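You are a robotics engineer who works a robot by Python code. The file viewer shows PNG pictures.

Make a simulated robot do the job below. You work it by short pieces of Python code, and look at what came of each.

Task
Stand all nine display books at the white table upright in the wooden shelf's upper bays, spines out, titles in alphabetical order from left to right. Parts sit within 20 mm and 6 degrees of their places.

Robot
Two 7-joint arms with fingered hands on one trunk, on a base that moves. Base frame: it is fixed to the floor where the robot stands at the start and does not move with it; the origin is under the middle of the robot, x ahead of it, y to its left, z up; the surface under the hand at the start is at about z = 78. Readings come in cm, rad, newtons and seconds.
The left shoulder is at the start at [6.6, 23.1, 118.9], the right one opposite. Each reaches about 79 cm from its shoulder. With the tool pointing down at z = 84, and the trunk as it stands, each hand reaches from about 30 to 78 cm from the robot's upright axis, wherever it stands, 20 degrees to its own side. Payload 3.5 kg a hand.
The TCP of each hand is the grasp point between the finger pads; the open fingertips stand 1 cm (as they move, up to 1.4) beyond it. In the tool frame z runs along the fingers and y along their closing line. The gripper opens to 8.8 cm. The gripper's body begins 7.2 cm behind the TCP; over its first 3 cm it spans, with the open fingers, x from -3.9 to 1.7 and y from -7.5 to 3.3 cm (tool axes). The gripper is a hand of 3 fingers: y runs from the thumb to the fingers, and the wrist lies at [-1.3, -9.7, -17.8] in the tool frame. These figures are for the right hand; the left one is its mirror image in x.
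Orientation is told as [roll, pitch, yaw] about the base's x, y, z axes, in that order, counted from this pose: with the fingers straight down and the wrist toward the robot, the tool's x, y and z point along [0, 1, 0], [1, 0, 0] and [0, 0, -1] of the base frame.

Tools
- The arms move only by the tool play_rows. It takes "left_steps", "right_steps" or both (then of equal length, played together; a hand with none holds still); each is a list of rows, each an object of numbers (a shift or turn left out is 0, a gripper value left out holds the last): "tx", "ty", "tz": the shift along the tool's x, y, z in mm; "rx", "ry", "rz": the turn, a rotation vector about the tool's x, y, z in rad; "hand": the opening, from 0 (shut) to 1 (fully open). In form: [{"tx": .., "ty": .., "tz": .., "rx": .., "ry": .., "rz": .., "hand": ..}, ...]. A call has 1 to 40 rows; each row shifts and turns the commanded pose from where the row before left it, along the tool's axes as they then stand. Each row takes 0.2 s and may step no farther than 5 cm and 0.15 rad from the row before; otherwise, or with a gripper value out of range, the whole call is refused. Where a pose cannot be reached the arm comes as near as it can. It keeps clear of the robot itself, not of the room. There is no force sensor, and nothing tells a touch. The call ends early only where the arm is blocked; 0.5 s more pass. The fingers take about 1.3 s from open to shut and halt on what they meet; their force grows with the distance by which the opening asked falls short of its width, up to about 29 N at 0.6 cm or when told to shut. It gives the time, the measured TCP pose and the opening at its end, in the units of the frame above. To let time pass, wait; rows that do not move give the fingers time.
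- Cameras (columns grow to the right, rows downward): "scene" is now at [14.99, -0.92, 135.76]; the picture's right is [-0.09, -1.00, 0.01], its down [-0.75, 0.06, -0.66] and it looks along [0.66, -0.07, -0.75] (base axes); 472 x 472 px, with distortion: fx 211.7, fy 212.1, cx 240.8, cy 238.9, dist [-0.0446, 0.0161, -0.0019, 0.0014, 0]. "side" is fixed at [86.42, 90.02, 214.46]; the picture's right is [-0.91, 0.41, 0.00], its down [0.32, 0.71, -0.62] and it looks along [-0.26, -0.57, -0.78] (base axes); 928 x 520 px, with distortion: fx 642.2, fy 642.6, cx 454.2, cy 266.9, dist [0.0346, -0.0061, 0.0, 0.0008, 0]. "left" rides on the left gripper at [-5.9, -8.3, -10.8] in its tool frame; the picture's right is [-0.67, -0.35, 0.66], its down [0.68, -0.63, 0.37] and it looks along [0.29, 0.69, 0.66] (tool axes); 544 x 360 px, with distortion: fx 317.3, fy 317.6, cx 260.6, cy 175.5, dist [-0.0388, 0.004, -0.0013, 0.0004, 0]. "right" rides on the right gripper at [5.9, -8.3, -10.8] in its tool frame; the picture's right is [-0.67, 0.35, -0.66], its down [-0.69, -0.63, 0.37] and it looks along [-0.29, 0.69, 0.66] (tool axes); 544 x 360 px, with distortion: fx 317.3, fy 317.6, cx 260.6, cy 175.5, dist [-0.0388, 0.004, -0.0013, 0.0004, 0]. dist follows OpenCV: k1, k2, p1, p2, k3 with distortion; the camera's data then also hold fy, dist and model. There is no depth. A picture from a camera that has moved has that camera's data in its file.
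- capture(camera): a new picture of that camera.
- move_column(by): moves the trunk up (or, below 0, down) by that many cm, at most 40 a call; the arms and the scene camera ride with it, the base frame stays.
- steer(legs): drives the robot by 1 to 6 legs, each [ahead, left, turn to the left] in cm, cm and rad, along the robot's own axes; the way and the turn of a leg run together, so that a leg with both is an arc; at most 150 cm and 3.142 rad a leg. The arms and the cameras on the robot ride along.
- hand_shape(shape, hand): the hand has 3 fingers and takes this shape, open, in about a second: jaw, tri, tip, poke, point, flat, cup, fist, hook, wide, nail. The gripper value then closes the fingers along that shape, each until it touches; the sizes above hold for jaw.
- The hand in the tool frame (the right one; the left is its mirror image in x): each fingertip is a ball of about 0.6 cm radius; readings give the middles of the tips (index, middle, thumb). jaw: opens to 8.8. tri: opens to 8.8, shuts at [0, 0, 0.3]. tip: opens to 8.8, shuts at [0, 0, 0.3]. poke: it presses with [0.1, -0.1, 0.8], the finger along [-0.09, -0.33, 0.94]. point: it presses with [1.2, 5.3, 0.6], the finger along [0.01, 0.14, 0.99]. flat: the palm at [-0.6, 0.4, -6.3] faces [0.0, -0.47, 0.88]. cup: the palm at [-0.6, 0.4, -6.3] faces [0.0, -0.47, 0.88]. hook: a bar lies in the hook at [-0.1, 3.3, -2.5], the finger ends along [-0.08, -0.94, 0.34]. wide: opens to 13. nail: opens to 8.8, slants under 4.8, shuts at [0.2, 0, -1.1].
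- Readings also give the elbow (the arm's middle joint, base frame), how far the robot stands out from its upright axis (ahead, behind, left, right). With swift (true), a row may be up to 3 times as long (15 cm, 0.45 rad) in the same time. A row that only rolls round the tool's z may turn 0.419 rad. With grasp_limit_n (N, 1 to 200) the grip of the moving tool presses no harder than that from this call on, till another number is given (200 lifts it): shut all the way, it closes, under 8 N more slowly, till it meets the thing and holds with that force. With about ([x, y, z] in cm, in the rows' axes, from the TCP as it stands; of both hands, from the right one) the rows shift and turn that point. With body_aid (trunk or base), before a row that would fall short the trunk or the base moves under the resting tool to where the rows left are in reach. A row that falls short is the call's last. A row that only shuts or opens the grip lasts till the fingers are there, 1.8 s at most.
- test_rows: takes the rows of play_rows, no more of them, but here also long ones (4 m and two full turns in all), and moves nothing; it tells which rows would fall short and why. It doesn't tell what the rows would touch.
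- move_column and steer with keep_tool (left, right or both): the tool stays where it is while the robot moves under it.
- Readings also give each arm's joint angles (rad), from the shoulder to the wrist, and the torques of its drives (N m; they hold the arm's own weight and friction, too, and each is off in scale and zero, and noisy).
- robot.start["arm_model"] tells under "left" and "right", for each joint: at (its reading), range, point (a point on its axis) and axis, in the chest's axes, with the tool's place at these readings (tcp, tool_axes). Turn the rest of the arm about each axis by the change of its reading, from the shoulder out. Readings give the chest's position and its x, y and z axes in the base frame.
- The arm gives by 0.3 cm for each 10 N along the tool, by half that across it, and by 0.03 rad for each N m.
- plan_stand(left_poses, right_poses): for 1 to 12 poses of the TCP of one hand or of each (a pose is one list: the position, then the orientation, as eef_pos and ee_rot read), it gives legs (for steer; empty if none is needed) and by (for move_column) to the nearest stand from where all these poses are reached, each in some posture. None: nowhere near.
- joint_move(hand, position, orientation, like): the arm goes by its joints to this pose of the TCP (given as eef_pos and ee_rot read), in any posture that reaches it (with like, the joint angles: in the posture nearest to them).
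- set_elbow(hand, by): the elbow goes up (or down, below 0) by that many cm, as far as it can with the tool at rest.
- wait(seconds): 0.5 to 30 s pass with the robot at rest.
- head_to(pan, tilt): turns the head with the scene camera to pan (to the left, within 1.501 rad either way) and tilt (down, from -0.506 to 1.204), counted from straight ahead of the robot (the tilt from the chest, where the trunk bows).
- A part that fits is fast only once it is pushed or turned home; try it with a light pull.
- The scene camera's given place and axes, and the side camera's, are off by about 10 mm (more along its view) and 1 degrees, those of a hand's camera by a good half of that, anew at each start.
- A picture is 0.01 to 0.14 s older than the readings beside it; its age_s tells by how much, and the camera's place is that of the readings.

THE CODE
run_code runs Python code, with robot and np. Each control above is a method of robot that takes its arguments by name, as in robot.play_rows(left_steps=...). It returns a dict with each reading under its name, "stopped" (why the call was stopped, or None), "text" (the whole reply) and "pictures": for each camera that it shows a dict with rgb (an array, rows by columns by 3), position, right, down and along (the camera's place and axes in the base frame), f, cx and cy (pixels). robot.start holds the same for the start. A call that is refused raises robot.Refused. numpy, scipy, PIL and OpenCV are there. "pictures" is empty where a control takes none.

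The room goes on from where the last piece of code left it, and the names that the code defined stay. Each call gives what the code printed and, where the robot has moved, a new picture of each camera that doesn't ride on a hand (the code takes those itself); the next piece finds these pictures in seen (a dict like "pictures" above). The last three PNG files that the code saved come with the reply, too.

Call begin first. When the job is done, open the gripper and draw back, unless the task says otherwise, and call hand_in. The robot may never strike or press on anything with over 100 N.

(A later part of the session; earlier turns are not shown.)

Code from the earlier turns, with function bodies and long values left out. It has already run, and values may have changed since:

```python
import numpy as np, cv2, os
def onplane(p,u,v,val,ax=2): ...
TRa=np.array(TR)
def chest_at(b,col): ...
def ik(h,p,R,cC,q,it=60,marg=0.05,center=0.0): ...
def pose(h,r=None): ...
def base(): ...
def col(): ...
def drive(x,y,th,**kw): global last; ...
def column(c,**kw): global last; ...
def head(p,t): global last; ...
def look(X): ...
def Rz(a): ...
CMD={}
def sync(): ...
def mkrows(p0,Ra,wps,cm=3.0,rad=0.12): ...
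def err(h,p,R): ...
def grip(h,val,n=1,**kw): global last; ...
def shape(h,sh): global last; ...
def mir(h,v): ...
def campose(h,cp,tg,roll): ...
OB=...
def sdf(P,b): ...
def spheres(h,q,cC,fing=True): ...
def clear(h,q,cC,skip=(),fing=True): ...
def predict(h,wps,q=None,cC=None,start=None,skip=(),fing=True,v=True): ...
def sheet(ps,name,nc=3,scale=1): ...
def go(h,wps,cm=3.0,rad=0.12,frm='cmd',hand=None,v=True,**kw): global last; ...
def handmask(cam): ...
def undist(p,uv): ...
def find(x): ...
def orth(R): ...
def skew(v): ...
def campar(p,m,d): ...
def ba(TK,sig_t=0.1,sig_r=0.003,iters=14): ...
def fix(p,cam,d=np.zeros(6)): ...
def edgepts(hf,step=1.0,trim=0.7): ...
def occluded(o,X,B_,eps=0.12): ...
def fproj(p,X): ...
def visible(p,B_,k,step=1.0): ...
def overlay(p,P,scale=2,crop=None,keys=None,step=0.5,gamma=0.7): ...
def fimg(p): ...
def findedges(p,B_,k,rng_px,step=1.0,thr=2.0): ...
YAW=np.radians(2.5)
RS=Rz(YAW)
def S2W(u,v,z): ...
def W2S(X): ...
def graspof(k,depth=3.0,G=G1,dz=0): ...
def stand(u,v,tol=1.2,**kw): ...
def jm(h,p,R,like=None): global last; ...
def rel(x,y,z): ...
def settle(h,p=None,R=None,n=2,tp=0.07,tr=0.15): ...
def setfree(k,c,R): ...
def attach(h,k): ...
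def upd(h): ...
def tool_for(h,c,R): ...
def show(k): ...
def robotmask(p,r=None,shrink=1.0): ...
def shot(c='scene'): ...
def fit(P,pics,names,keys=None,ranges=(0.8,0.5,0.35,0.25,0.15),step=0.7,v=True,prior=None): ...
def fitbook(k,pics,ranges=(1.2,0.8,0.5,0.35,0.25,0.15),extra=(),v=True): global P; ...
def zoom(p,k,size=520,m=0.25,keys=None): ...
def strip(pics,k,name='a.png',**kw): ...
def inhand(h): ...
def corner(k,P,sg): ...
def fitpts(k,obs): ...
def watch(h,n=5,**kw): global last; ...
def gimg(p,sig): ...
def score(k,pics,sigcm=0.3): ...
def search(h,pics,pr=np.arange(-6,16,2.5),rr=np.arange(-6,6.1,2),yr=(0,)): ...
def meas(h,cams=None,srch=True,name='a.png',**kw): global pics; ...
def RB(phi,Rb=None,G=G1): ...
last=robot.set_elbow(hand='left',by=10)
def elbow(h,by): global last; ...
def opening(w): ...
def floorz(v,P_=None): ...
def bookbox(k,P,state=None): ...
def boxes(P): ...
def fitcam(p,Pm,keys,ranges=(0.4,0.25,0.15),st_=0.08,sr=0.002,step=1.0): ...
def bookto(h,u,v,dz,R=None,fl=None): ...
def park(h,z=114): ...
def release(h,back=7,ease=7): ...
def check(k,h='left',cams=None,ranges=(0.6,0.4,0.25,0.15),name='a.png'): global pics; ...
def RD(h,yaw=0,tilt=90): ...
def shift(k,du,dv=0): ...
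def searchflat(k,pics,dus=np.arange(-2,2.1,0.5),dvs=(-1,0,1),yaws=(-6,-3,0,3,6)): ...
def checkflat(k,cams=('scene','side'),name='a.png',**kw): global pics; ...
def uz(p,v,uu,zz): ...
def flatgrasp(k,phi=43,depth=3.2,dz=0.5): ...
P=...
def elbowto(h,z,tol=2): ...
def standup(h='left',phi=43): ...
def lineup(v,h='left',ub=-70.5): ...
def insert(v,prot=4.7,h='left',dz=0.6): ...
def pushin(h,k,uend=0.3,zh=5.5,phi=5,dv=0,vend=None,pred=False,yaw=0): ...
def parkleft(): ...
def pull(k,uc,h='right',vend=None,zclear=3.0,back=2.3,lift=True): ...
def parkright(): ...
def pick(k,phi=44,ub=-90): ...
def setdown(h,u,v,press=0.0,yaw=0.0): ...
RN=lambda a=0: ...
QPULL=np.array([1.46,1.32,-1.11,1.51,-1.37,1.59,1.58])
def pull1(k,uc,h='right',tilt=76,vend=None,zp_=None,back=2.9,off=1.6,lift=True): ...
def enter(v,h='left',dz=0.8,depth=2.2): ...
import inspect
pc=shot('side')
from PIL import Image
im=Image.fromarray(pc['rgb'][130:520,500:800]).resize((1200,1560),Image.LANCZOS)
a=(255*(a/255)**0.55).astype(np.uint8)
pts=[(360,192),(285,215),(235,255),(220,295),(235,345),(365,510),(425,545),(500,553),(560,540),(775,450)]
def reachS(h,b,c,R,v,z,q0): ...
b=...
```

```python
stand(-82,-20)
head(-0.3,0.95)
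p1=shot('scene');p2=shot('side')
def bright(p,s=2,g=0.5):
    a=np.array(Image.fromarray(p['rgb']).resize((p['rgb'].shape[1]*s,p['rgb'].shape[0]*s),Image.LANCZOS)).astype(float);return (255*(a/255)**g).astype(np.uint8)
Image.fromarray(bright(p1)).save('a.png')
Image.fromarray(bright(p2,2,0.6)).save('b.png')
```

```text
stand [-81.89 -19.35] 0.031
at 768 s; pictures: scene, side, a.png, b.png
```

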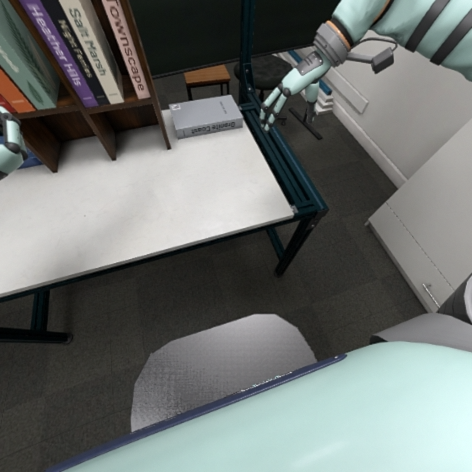

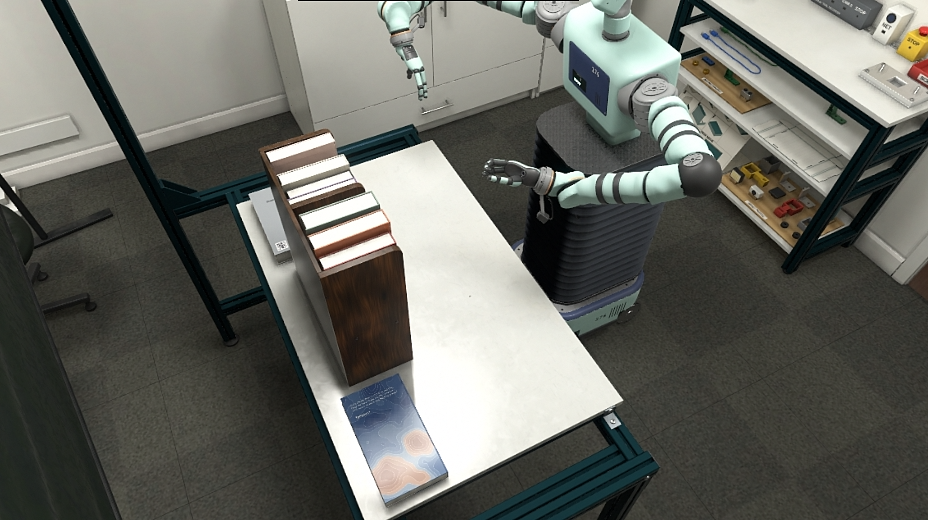

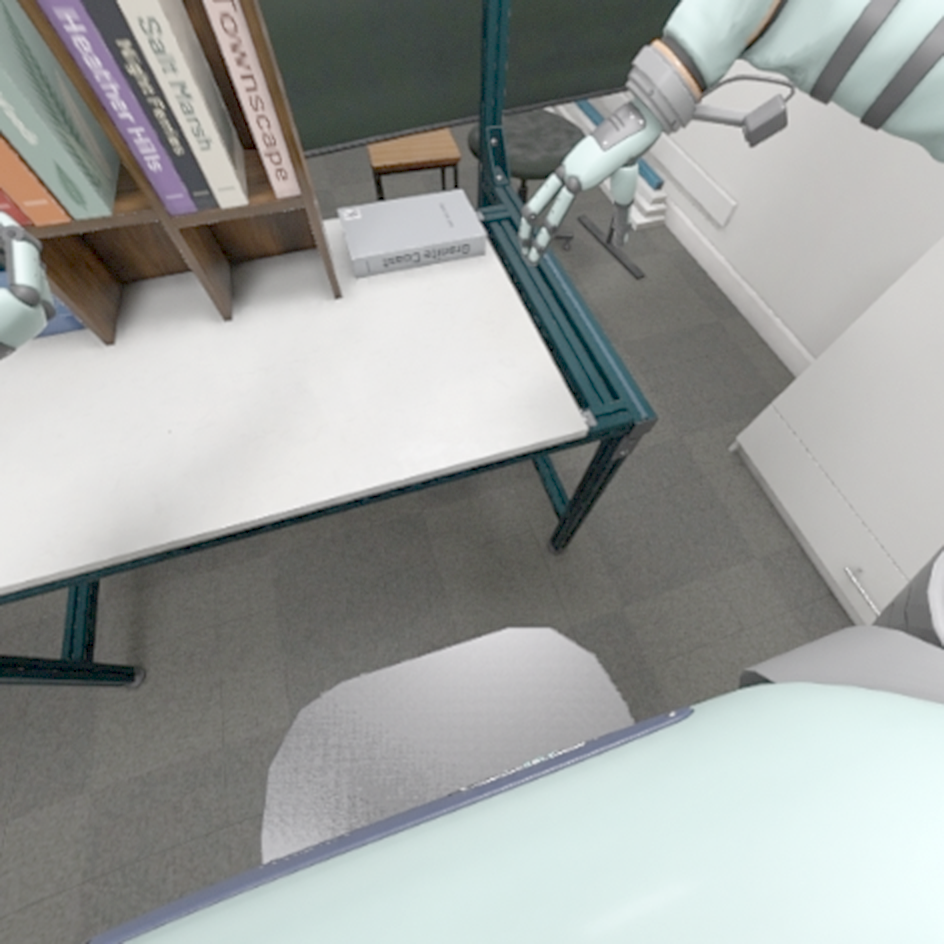

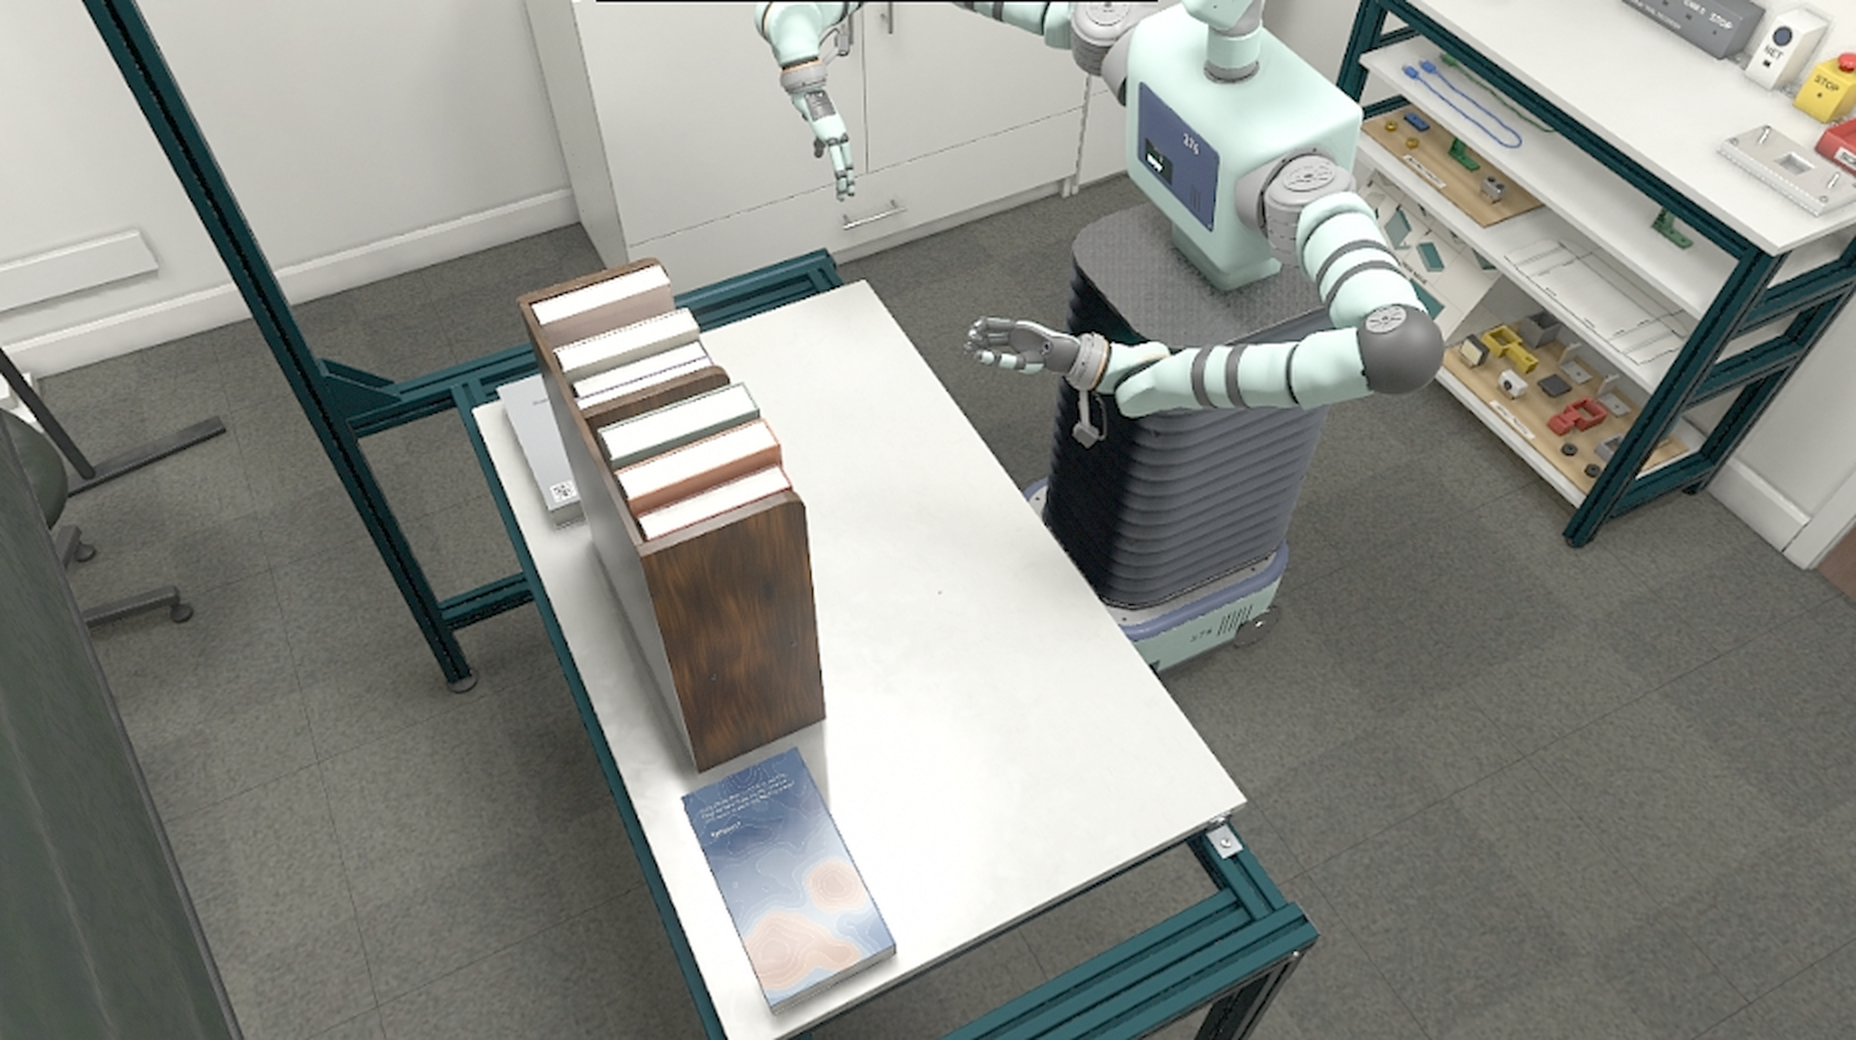

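```python
b=base()
print('legs',W2S(onplane(p1,558/2,549/2,0)),W2S(onplane(p1,138/2,678/2,0)),'post foot',W2S(onplane(p2,462/2,682/2,0)),'frame corner',W2S(onplane(p1,655/2,420/2,76)))
for z in (87,89,91):
    print(z,[np.round((Rz(-b[2])@(onplane(p1,x/2,y/2,z)-[b[0],b[1],0]))[:2],1).tolist() for x,y in [(263,850),(268,770),(290,725),(322,694),(365,673),(505,628),(550,628),(595,655),(620,695)]])
print('base low',[np.round((Rz(-b[2])@(onplane(p2,x/2,y/2,25)-[b[0],b[1],0]))[:2],1).tolist() for x,y in [(1024,490),(1046,478),(1135,640),(1200,615),(1285,570),(1288,548)]])
OB['books']=(S2W(12.7,-36.2,80.0),RS,np.array([8.3,13,2.1]))
OB['books2']=(S2W(12.5,36.6,79.5),RS,np.array([7.3,13.2,1.6]))
OB['shelf']=(S2W(8.2,0,101),RS,np.array([8.4,20,23]))
for th,c,vb,ub in [(45,8,-34,-65),(45,6,-34,-65),(50,8,-34,-65),(55,8,-34,-65),(55,10,-34,-65),(40,6,-32,-65),(50,6,-30,-65)]:
    X=S2W(ub,vb,0);bb=np.array([X[0],X[1],YAW+np.radians(th)]);cC=chest_at(bb,c)
    for tilt in (76,70,66):
        R=RD('right',-2.5,tilt)
        q,e=ik('right',S2W(23.6,-36.2,80.5),R,cC,[1.3,1.2,-0.4,0.6,-1.9,1.4,1.2],it=60)
        print(th,c,vb,tilt,'e',round(e,2),q,clear('right',q,cC,(),False))
```

```text
legs [-36.75 -63.28   0.  ] [-36.1   64.24   0.  ] post foot [ 44.15 -62.64   0.  ] frame corner [-39.95 -62.96  76.  ]
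87 [[7.7, 16.4], [13.2, 15.5], [16.1, 13.3], [17.8, 10.1], [18.4, 5.9], [18.4, -8.1], [17.1, -12.4], [13.3, -15.7], [9.3, -16.5]]
89 [[8.0, 15.5], [13.2, 14.7], [16.0, 12.5], [17.6, 9.5], [18.2, 5.6], [18.2, -7.9], [16.9, -12.0], [13.4, -15.1], [9.5, -15.9]]
91 [[8.3, 14.7], [13.2, 13.8], [15.9, 11.8], [17.4, 8.9], [18.0, 5.2], [18.0, -7.6], [16.8, -11.5], [13.4, -14.5], [9.7, -15.3]]
base low [[16.4, -18.4], [11.1, -19.2], [15.9, 20.5], [2.6, 21.1], [-17.0, 19.5], [-20.6, 15.6]]
45 8 -34 76 e 0.01 [ 1.29  1.33 -0.43  0.38 -1.87  1.63  1.1 ] (4.0, 'palm', 'books')
45 8 -34 70 e 0.0 [ 1.01  1.4  -0.26  0.71 -1.76  1.45  1.28] (3.7, 'palm', 'books')
45 8 -34 66 e 0.01 [ 0.87  1.42 -0.18  0.84 -1.72  1.33  1.35] (3.5, 'palm', 'books')
45 6 -34 76 e 0.0 [ 1.24  1.42 -0.38  0.53 -1.84  1.66  1.18] (4.0, 'palm', 'books')
45 6 -34 70 e 0.01 [ 0.99  1.47 -0.23  0.78 -1.74  1.47  1.32] (3.7, 'palm', 'books')
45 6 -34 66 e 0.01 [ 0.85  1.5  -0.14  0.9  -1.69  1.36  1.38] (3.5, 'palm', 'books')
50 8 -34 76 e 0.0 [ 1.07  1.44 -0.32  0.43 -1.76  1.63  1.09] (4.0, 'palm', 'books')
50 8 -34 70 e 0.0 [ 0.75  1.5  -0.13  0.73 -1.62  1.42  1.26] (3.7, 'palm', 'books')
50 8 -34 66 e 0.0 [ 0.59  1.52 -0.02  0.85 -1.57  1.29  1.32] (3.5, 'palm', 'books')
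55 8 -34 76 e 0.01 [ 0.85  1.53 -0.24  0.4  -1.63  1.63  1.04] (4.0, 'palm', 'books')
55 8 -34 70 e 0.0 [ 0.43  1.57  0.05  0.71 -1.45  1.39  1.21] (3.7, 'palm', 'books')
55 8 -34 66 e 0.0 [ 0.23  1.57  0.2   0.83 -1.4   1.25  1.27] (3.5, 'palm', 'books')
55 10 -34 76 e 0.08 [ 1.05  1.43 -0.37  0.19 -1.71  1.65  0.91] (3.9, 'palm', 'books')
55 10 -34 70 e 0.0 [ 0.53  1.5  -0.04  0.65 -1.52  1.38  1.18] (3.7, 'palm', 'books')
55 10 -34 66 e 0.0 [ 0.35  1.51  0.09  0.78 -1.47  1.25  1.25] (3.5, 'palm', 'books')
40 6 -32 76 e 0.0 [ 1.45  1.3  -0.49  0.41 -1.93  1.69  1.1 ] (4.0, 'palm', 'books')
40 6 -32 70 e 0.0 [ 1.19  1.38 -0.33  0.72 -1.83  1.52  1.28] (3.7, 'palm', 'books')
40 6 -32 66 e 0.0 [ 1.07  1.41 -0.26  0.85 -1.79  1.41  1.35] (3.5, 'palm', 'books')
50 6 -30 76 e 0.01 [ 1.08  1.54 -0.33  0.37 -1.73  1.74  0.97] (4.0, 'palm', 'books')
50 6 -30 70 e 0.01 [ 0.61  1.61 -0.04  0.69 -1.49  1.48  1.16] (3.7, 'palm', 'books')
50 6 -30 66 e 0.02 [ 0.38  1.62  0.13  0.82 -1.42  1.34  1.22] (3.5, 'palm', 'books')
at 768 s; pictures: none, as the robot has not moved
```

```python
def standT(u,v,th,tol=1.0,**kw):
    for i in range(2):
        X=S2W(u,v,0);b=base()
        if abs(b[2]-YAW-np.radians(th))>0.05: drive(b[0],b[1],YAW+np.radians(th),**kw)
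        b=base();drive(X[0],X[1],b[2],**kw)
        if np.linalg.norm(base()[:2]-X[:2])<tol+0.5:break
    sync();print('stand',W2S([*base()[:2],0])[:2],round(np.degrees(base()[2]-YAW),1))
go('left',(rel(48,24,118),Rz(0.05)@RB(20)),cm=3)
standT(-82,-31,45)
predict('right',[(S2W(-30,-36,104),RD('right',-2.5,80))])
go('right',[(S2W(-30,-36,104),RD('right',-2.5,80))],cm=3,rad=0.08)
standT(-66,-31,45)
look(S2W(-20,-36,78))
print(last['right_elbow'],last['left_elbow'],W2S(pose('right')[0]),W2S(pose('left')[0]))
```

```text
left at [ 30.5   -3.29 118.  ] err [0.15 0.22 0.  ] [-0.07  0.16 -0.22] gap 0.52 q [ 1.63  1.86 -1.72  2.46 -0.91 -0.83  1.15] col 22.3
stand [-81.94 -30.55] 42.5
  -> [ 35.69 -43.38 104.  ] e 0.01 marg 0.21 q6 0.69 (17.5, 'wrist', 'shelf') [ 1.06  2.35 -1.11  2.29 -0.95  0.69  2.12]
right at [ 35.4  -43.25 104.2 ] err [-0.29  0.13  0.2 ] [-0.11  0.03 -0.05] gap 8.26 q [ 1.09  2.36 -1.12  2.31 -0.98  0.7   2.14] col 22.3
stand [-66.09 -31.14] 42.9
[33.3, -74.89, 130.77] [-29.2, 5.01, 124.18] [-14.26 -36.43 104.14] [-46.85  19.38 118.01]
at 780 s; pictures: scene, side
```

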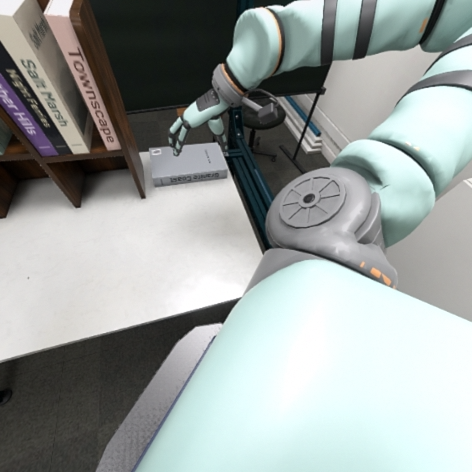

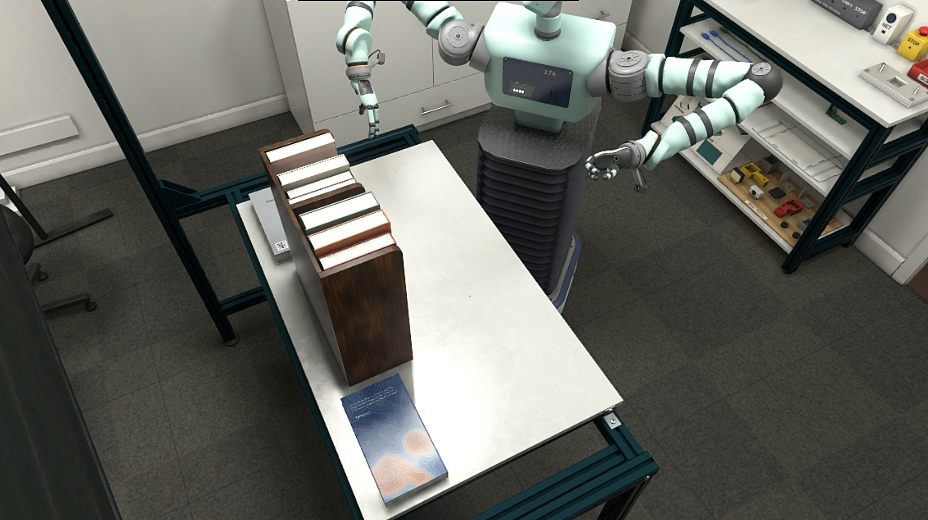

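```python
b=base();X=S2W(-64.0,-31.2,0);drive(X[0],X[1],b[2]);sync();print(W2S([*base()[:2],0]),np.degrees(base()[2]-YAW))
R=RD('right',-2.5,74)
predict('right',[(S2W(2,-36.2,104),R)])
go('right',[(S2W(2,-36.2,104),R)],cm=2.5,rad=0.06)
column(8);sync()
print(col(),W2S(pose('right')[0]),W2S(pose('left')[0]),last['right_joint angles'],last['right_elbow'],last['chest position'])
look(S2W(10,-30,80))
checkflat('grey',cams=('scene','side','right'),dus=(-0.5,0,0.5),dvs=(0,),yaws=(-1,0,1))
```

```text
[-64.05 -31.21   0.  ] 42.64907425630888
  -> [ 67.67 -42.18 104.  ] e 0.0 marg 0.3 q6 0.73 (10.0, 'fing', 'shelf') [ 1.04  2.03 -1.05  1.8  -1.1   0.86  1.95]
right at [ 67.74 -42.38 104.03] err [ 0.07 -0.2   0.03] [ 0.34 -0.1   0.18] gap 8.26 q [ 1.02  2.05 -1.04  1.81 -1.07  0.85  1.93] col 22.3
8.0 [  1.8  -36.23  89.94] [-41.08  22.45  94.28] [0.867, 2.501, -0.967, 1.969, -0.335, 0.73, 1.414] [40.66, -65.33, 118.68] [7.25, -34.53, 98.48]
fit n 302 med 0.48 
grey S [ 12.64 -36.23  80.  ] yaw,pitch,roll [ 0.04  0.   90.  ] u 4.42 20.87 v -49.12 -23.35 zmin 77.97
at 786 s; pictures: scene, side, a.png
```

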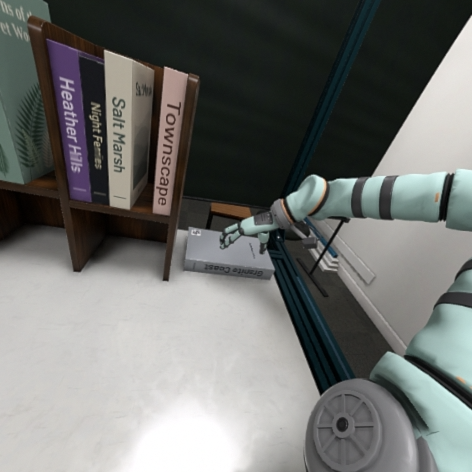

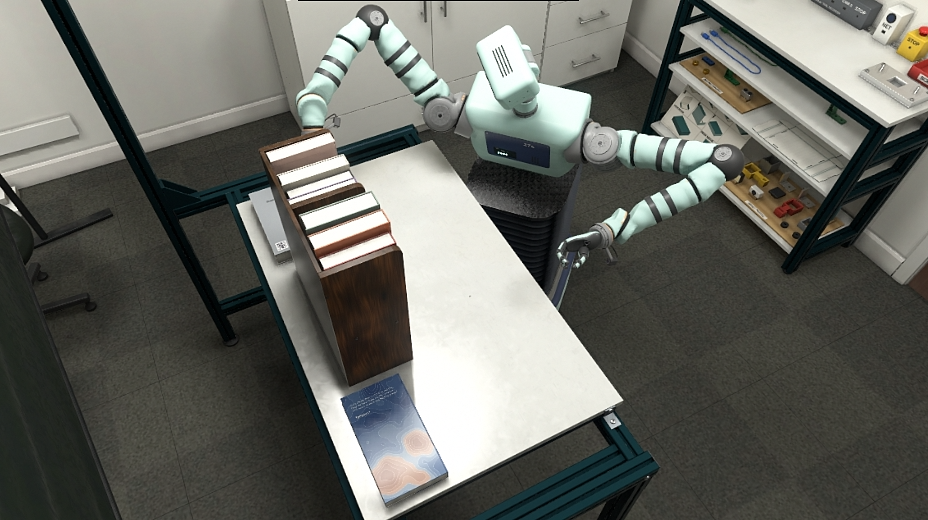

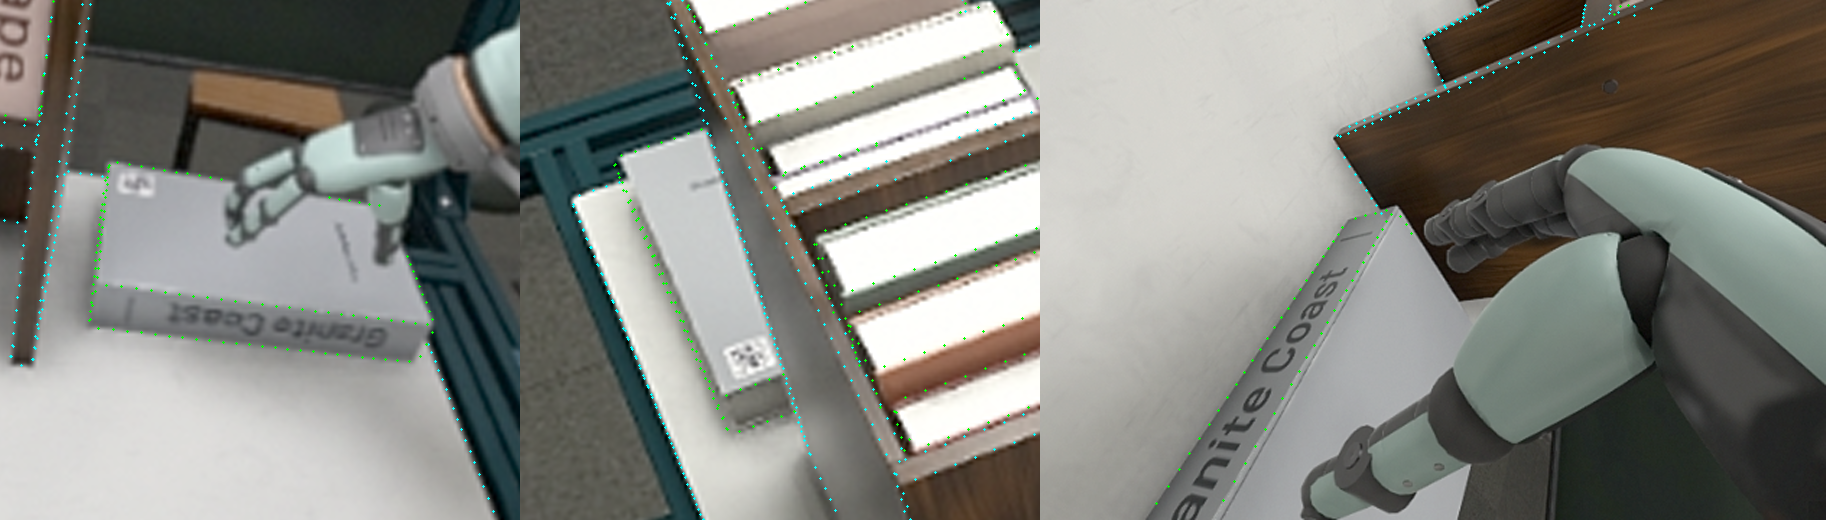

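```python
R=RD('right',-2.5,72)
wps=[(S2W(15,-36.23,87),R),(S2W(23.6,-36.23,84.0),R),(S2W(23.8,-36.23,80.0),R),(S2W(0,-36.0,80.0),R)]
predict('right',wps,fing=False)
rows,_=mkrows(*CMD['right'],wps,3,0.1)
print(robot.test_rows(right_steps=rows)['text'][:600])
go('right',wps[:2],cm=1.5,hand=1.0);settle('right',n=1)
pics=[shot(c) for c in('scene','side','right')];strip(pics,'grey','a.png')
```

```text
-> [ 80.66 -41.65  87.  ] e 0.02 marg 0.18 q6 0.76 (10.2, 'palm', 'books') [ 0.5   2.01 -0.43  1.35 -0.82  1.    1.5 ]
  -> [ 89.25 -41.27  84.  ] e 0.0 marg 0.67 q6 1.24 (7.3, 'palm', 'books') [ 1.15  1.48 -0.5   0.71 -1.63  1.5   1.27]
  -> [ 89.45 -41.26  80.  ] e 0.0 marg 0.66 q6 1.43 (3.3, 'palm', 'books') [ 1.08  1.43 -0.48  0.69 -1.59  1.43  1.25]
  -> [ 65.66 -42.07  80.  ] e 0.02 marg 0.46 q6 0.9 (3.2, 'palm', 'books') [-0.67  1.44  0.94  2.05 -1.64  0.94  2.15]
every row is in reach
right fingertips at the last pose, as now bent (base frame): [[65.3, -37.0, 79.5], [66.8, -37.0, 79.8], [65.8, -47.0, 79.7]]
right at [ 89.34 -41.24  83.72] err [ 0.09  0.03 -0.28] [-0.    0.12  0.13] gap 8.26 q [ 1.14  1.5  -0.54  0.74 -1.57  1.47  1.29] col 8.0
right settled S [ 23.46 -36.28  84.17] err [-0.14 -0.06  0.17] [-0.    0.12  0.01] q [ 1.14  1.51 -0.54  0.75 -1.57  1.48  1.29]
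at 792 s; pictures: scene, side, a.png
```

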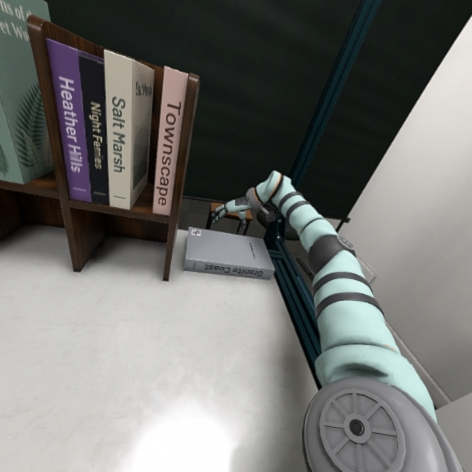

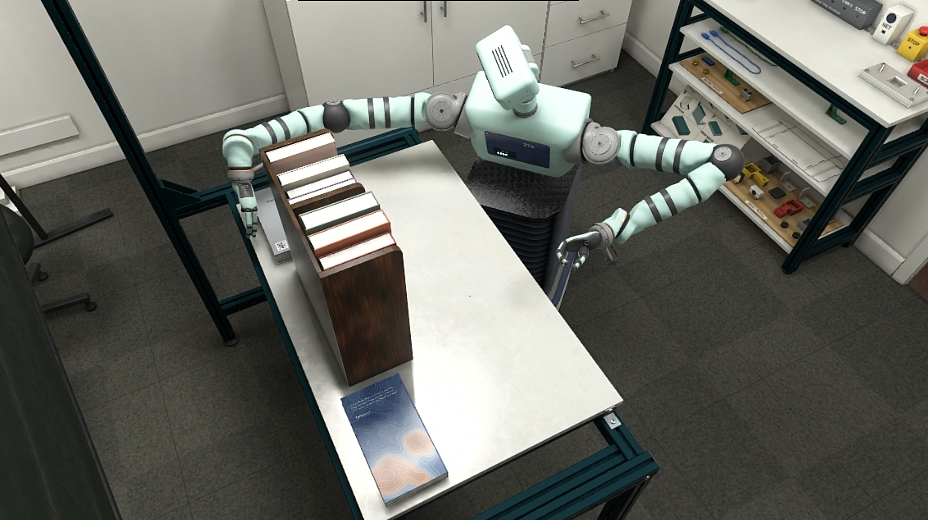

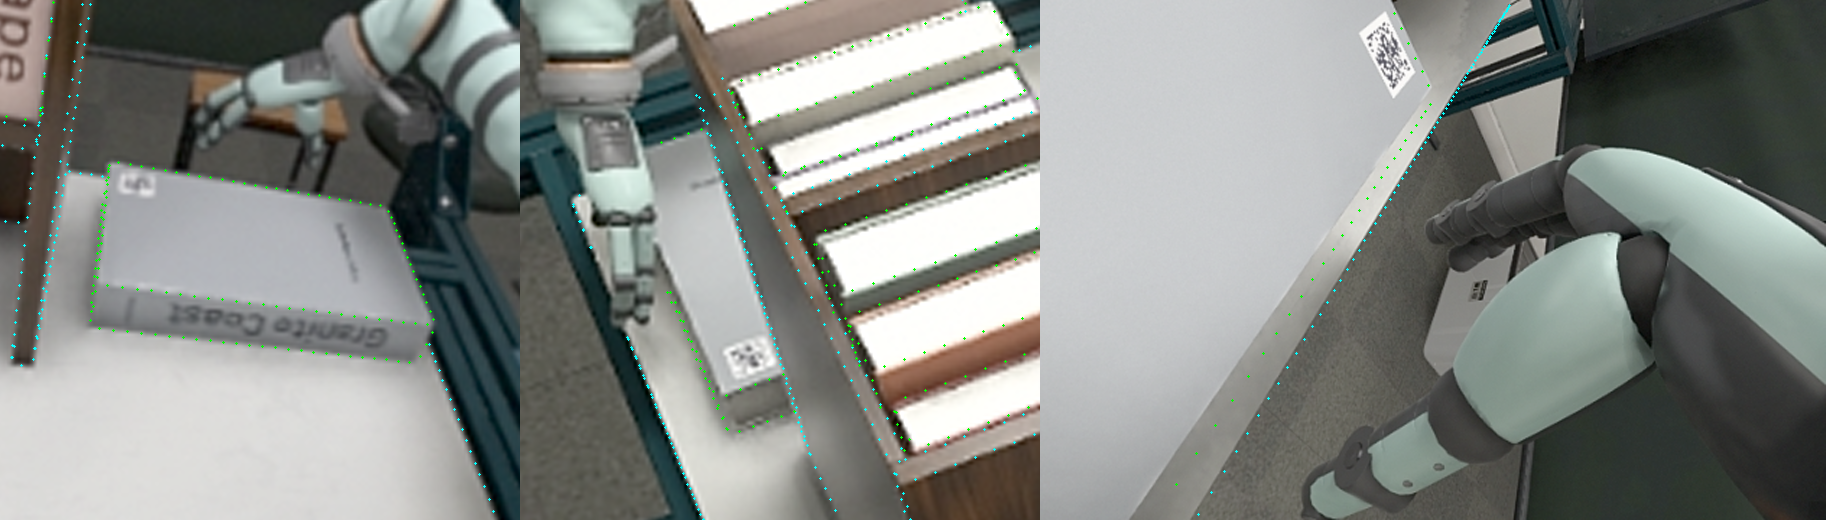

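```python
go('right',(S2W(23.9,-36.23,80.3),R),cm=0.8)
go('right',(S2W(22.2,-36.23,80.3),R),cm=0.5,v=False)
R1=RD('right',-2.5,78)
go('right',(S2W(11.0,-36.23,80.1),R1),cm=0.7,rad=0.03)
shift('grey',-11.5,0)
checkflat('grey',cams=('scene','side','right'))
print(last['right_elbow'])
```

```text
right at [ 89.42 -41.4   80.42] err [-0.13 -0.14  0.12] [-0.    0.12  0.13] gap 8.26 q [ 1.08  1.46 -0.53  0.72 -1.53  1.42  1.26] col 8.0
right at [ 76.63 -41.99  80.18] err [-0.03 -0.17  0.08] [ 0.06 -0.2   0.07] gap 8.25 q [ 0.24  2.12 -0.48  1.51 -0.36  0.8   1.31] col 8.0
fit n 138 med 1.07 
grey S [ -0.17 -36.22  80.  ] yaw,pitch,roll [-8.5  0.  90. ] u -10.21 9.86 v -50.17 -22.27 zmin 77.97
[50.04, -62.75, 110.55]
at 799 s; pictures: scene, side, a.png
```

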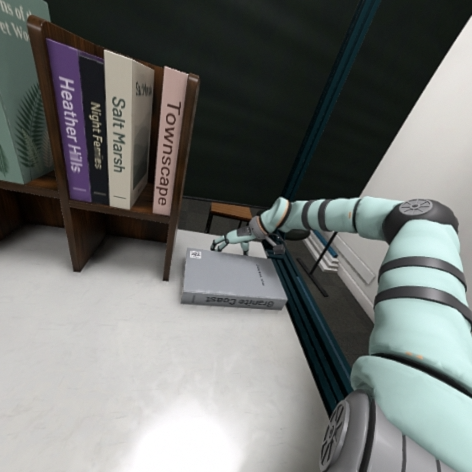

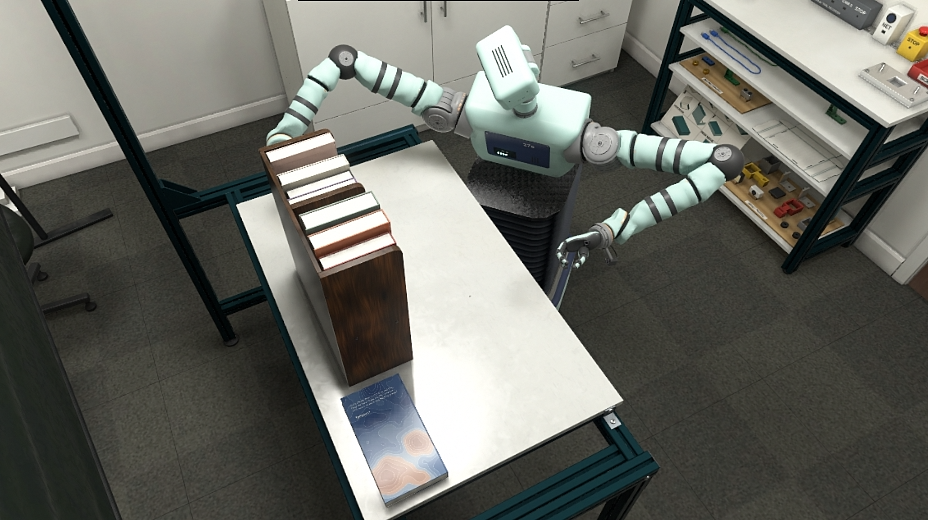

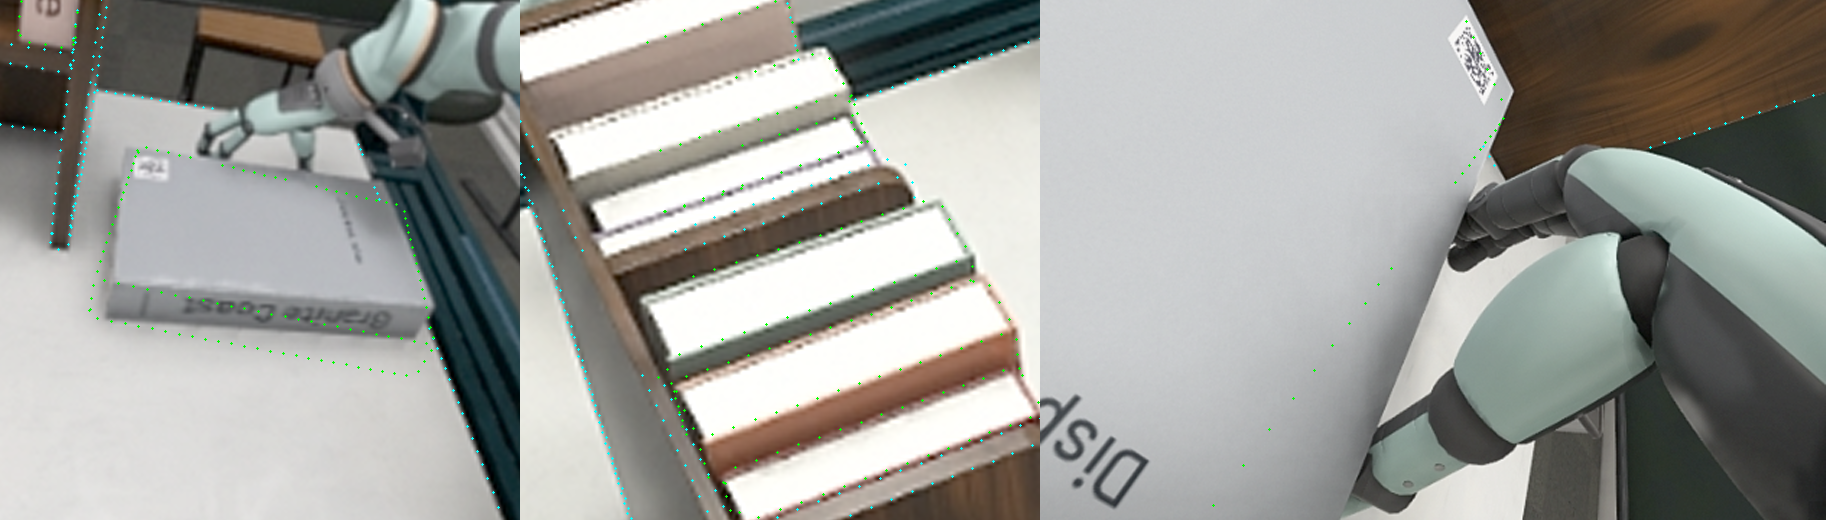

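```python
def setflat(k,u,v,yaw=0):
    c=S2W(u,v,0);P[k+'.x']=c[0];P[k+'.y']=c[1];P[k+'.yaw']=YAW+np.radians(yaw)
setflat('grey',1.4,-36.3,0.5)
fitbook('grey',[pics[0],pics[2]],ranges=(0.6,0.4,0.25,0.15));strip(pics,'grey','b.png')
go('right',(S2W(12.0,-36.23,80.6),R1),cm=0.7,v=False)
column(16,keep_tool='right');sync()
print(col(),W2S(pose('right')[0]),W2S(pose('left')[0]),last['right_joint angles'],last['right_elbow'])
predict('right',[(S2W(11,-36.23,80.1),R1),(S2W(-8,-35,80.0),RD('right',-2.5,82))],fing=False,skip=('books',))
```

```text
fit n 188 med 0.54 
grey S [  1.7  -36.35  80.  ] yaw,pitch,roll [ 0.27  0.   90.  ] u -6.59 9.98 v -49.27 -23.44 zmin 77.97
8.9 [ 11.99 -36.16  80.54] [-40.93  22.56  95.18] [0.091, 1.991, -0.223, 1.429, -0.628, 0.859, 1.449] [50.95, -64.41, 108.47]
  -> [ 76.66 -41.82  80.1 ] e 0.0 marg 0.56 q6 0.81 (7.6, 'palm', 'table') [ 0.1   2.01 -0.27  1.47 -0.57  0.81  1.44]
  -> [ 57.62 -41.42  80.  ] e 0.01 marg 0.11 q6 0.36 (7.5, 'palm', 'table') [ 0.66  2.45 -1.04  2.31  0.16  0.36  1.08]
at 801 s; pictures: scene, side, b.png
```

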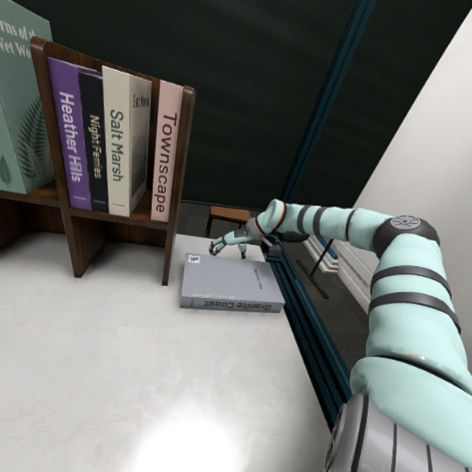

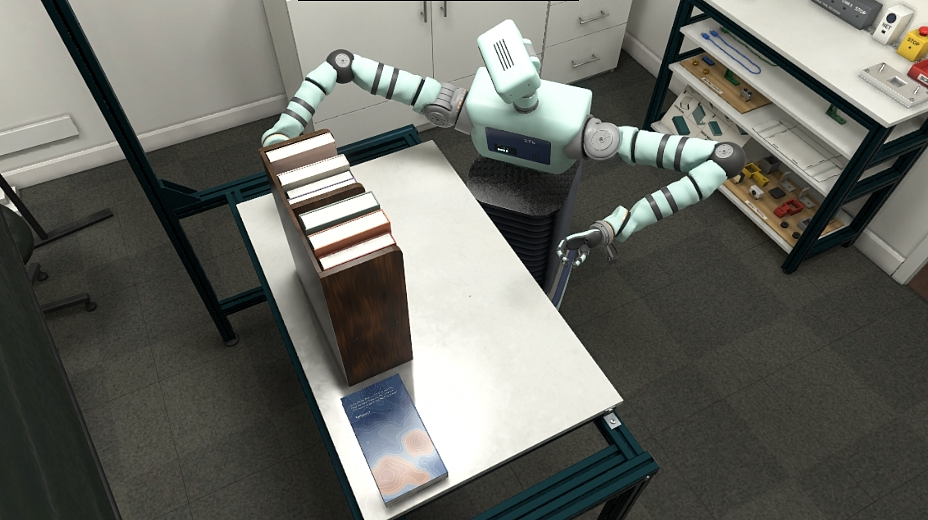

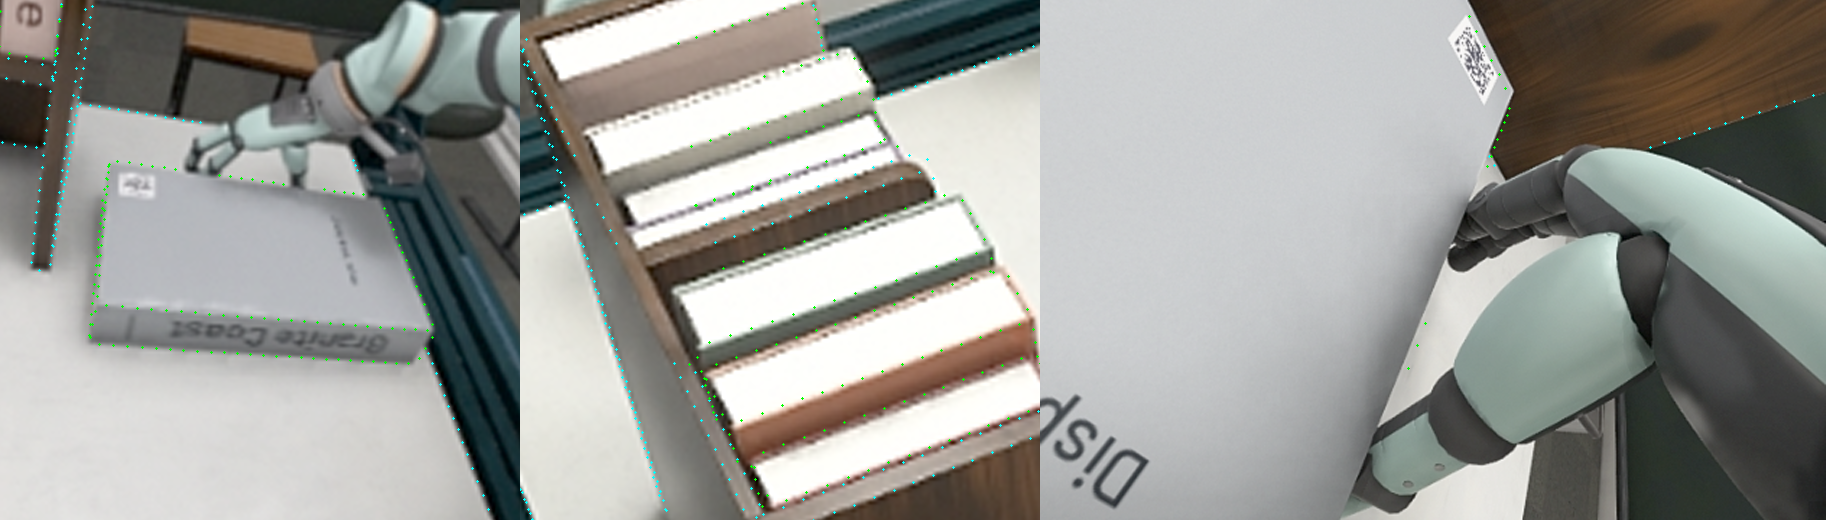

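```python
print(last['text'][:400])
go('right',(S2W(11.1,-36.23,80.1),R1),cm=0.5,v=False)
go('right',(S2W(-4.5,-35.6,80.1),R1),cm=0.7,rad=0.03)
p=CMD['right'][0];go('right',[(p+RS@[1.2,0,0],R1),(p+RS@[1.2,0,7],R1)],cm=1.5)
column(22);sync()
print(col(),W2S(pose('right')[0]),W2S(pose('left')[0]),last['right_joint angles'],last['right_elbow'])
setflat('grey',-13.8,-35.7,0.3);look(S2W(-14,-30,80))
checkflat('grey',cams=('scene','side'),dus=(-0.5,0,0.5),dvs=(-0.5,0,0.5),yaws=(-1,0,1))
```

```text
clock: 800.9
left_eef_pos: [22.21, 14.65, 95.18]
left_ee_rot: [1.745, 0.006, -0.725]
left_finger_gap: 0.52
left_shape: jaw
left_fingertips: [[-0.49, 0.87, 0.45], [0.97, 0.86, 0.3], [-0.02, -0.94, 0.3]]
left_joint angles: [1.33, 1.906, -1.354, 2.501, -0.878, -0.824, 1.136]
left_joint torques: [5.52, 5.83, 3.81, 1.47, -0.14, -0.32, 0.0]
left_elbow: [-22.71, 9.37, 106.56]
right_eef_pos: [77.65, -41.7
right at [ 61.18 -41.91  80.16] err [ 0.03 -0.04  0.06] [ 0.   -0.2   0.13] gap 8.73 q [ 0.7   2.42 -1.06  2.23  0.09  0.36  1.09] col 8.9
right at [ 62.29 -41.87  87.2 ] err [-0.06 -0.06  0.1 ] [-0.23 -0.15 -0.45] gap 8.73 q [ 0.72  2.57 -0.97  2.15 -0.04  0.58  1.24] col 8.9
22.0 [ -3.31 -35.45 100.07] [-40.95  22.59 108.14] [0.061, 2.423, -0.506, 1.967, 0.021, 0.517, 1.295] [40.72, -65.0, 135.61]
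fit n 240 med 0.87 
grey S [-13.97 -35.79  80.  ] yaw,pitch,roll [ 0.3  0.  90. ] u -22.26 -5.68 v -48.71 -22.87 zmin 77.97
at 812 s; pictures: scene, side, a.png
```

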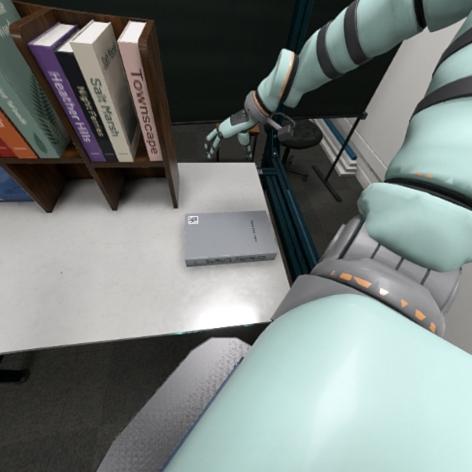

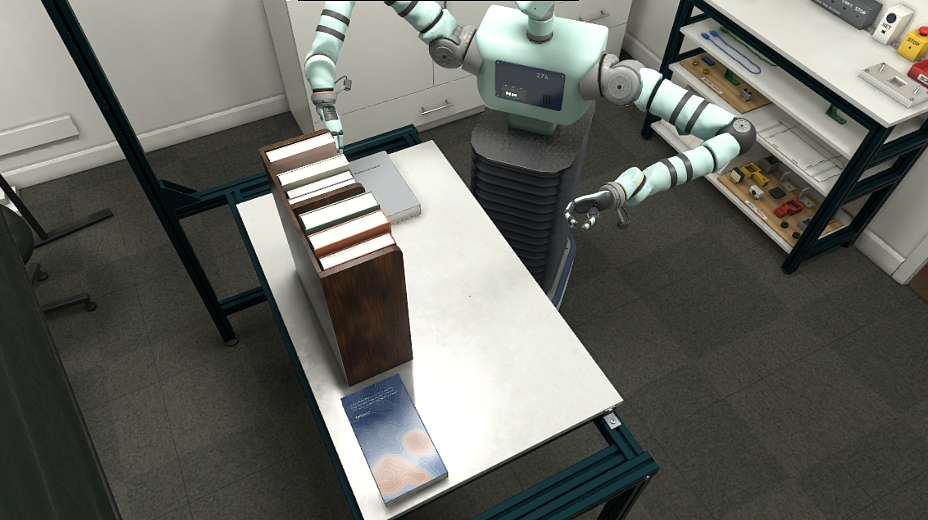

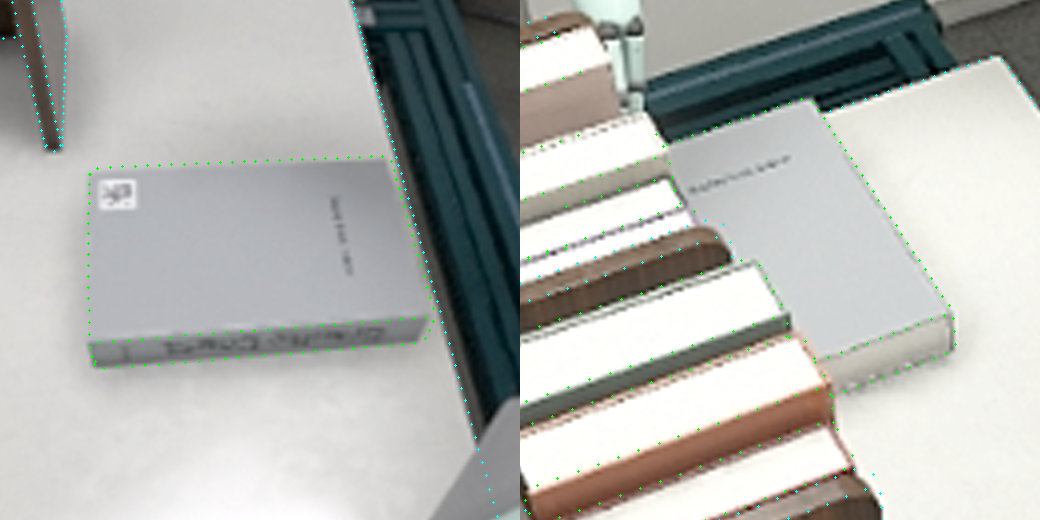

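```python
b=base();X=S2W(-82,-31.5,0);drive(X[0],X[1],b[2]);sync()
b=base();drive(b[0],b[1],YAW);sync();stand(-82,-31)
print(W2S(pose('right')[0]),W2S(pose('left')[0]),last['right_joint angles'],last['left_joint angles'])
jm('right',rel(51,-25,104),RD('right'),like=QPULL)
parkleft()
look(S2W(-14,-34,80))
checkflat('grey',cams=('scene','side'),dus=(-0.5,0,0.5),dvs=(-0.5,0,0.5),yaws=(-1,0,1))
```

```text
stand [-81.77 -31.02] 0.049
[-39.84 -74.87 100.14] [-28.3   -6.64 108.23] [0.066, 2.423, -0.511, 1.97, 0.023, 0.515, 1.295] [0.543, 1.48, -0.611, 2.236, -0.857, -0.457, 0.775]
jm right err [ 0.02 -0.08 -0.02] [-0.17  0.05  0.03] q [ 1.44  1.31 -1.09  1.53 -1.38  1.58  1.61] el [12.15, -86.38, 119.22]
elbow [-1.21, 11.79, 118.98] [ 1.17  1.6  -1.37  2.26 -1.01 -0.88  1.13] None
left parked [ 1.17  1.6  -1.37  2.26 -1.01 -0.88  1.13]
fit n 242 med 0.74 
grey S [-13.94 -35.59  80.  ] yaw,pitch,roll [ 0.26  0.   90.  ] u -22.22 -5.66 v -48.51 -22.68 zmin 77.97
at 826 s; pictures: scene, side, a.png
```

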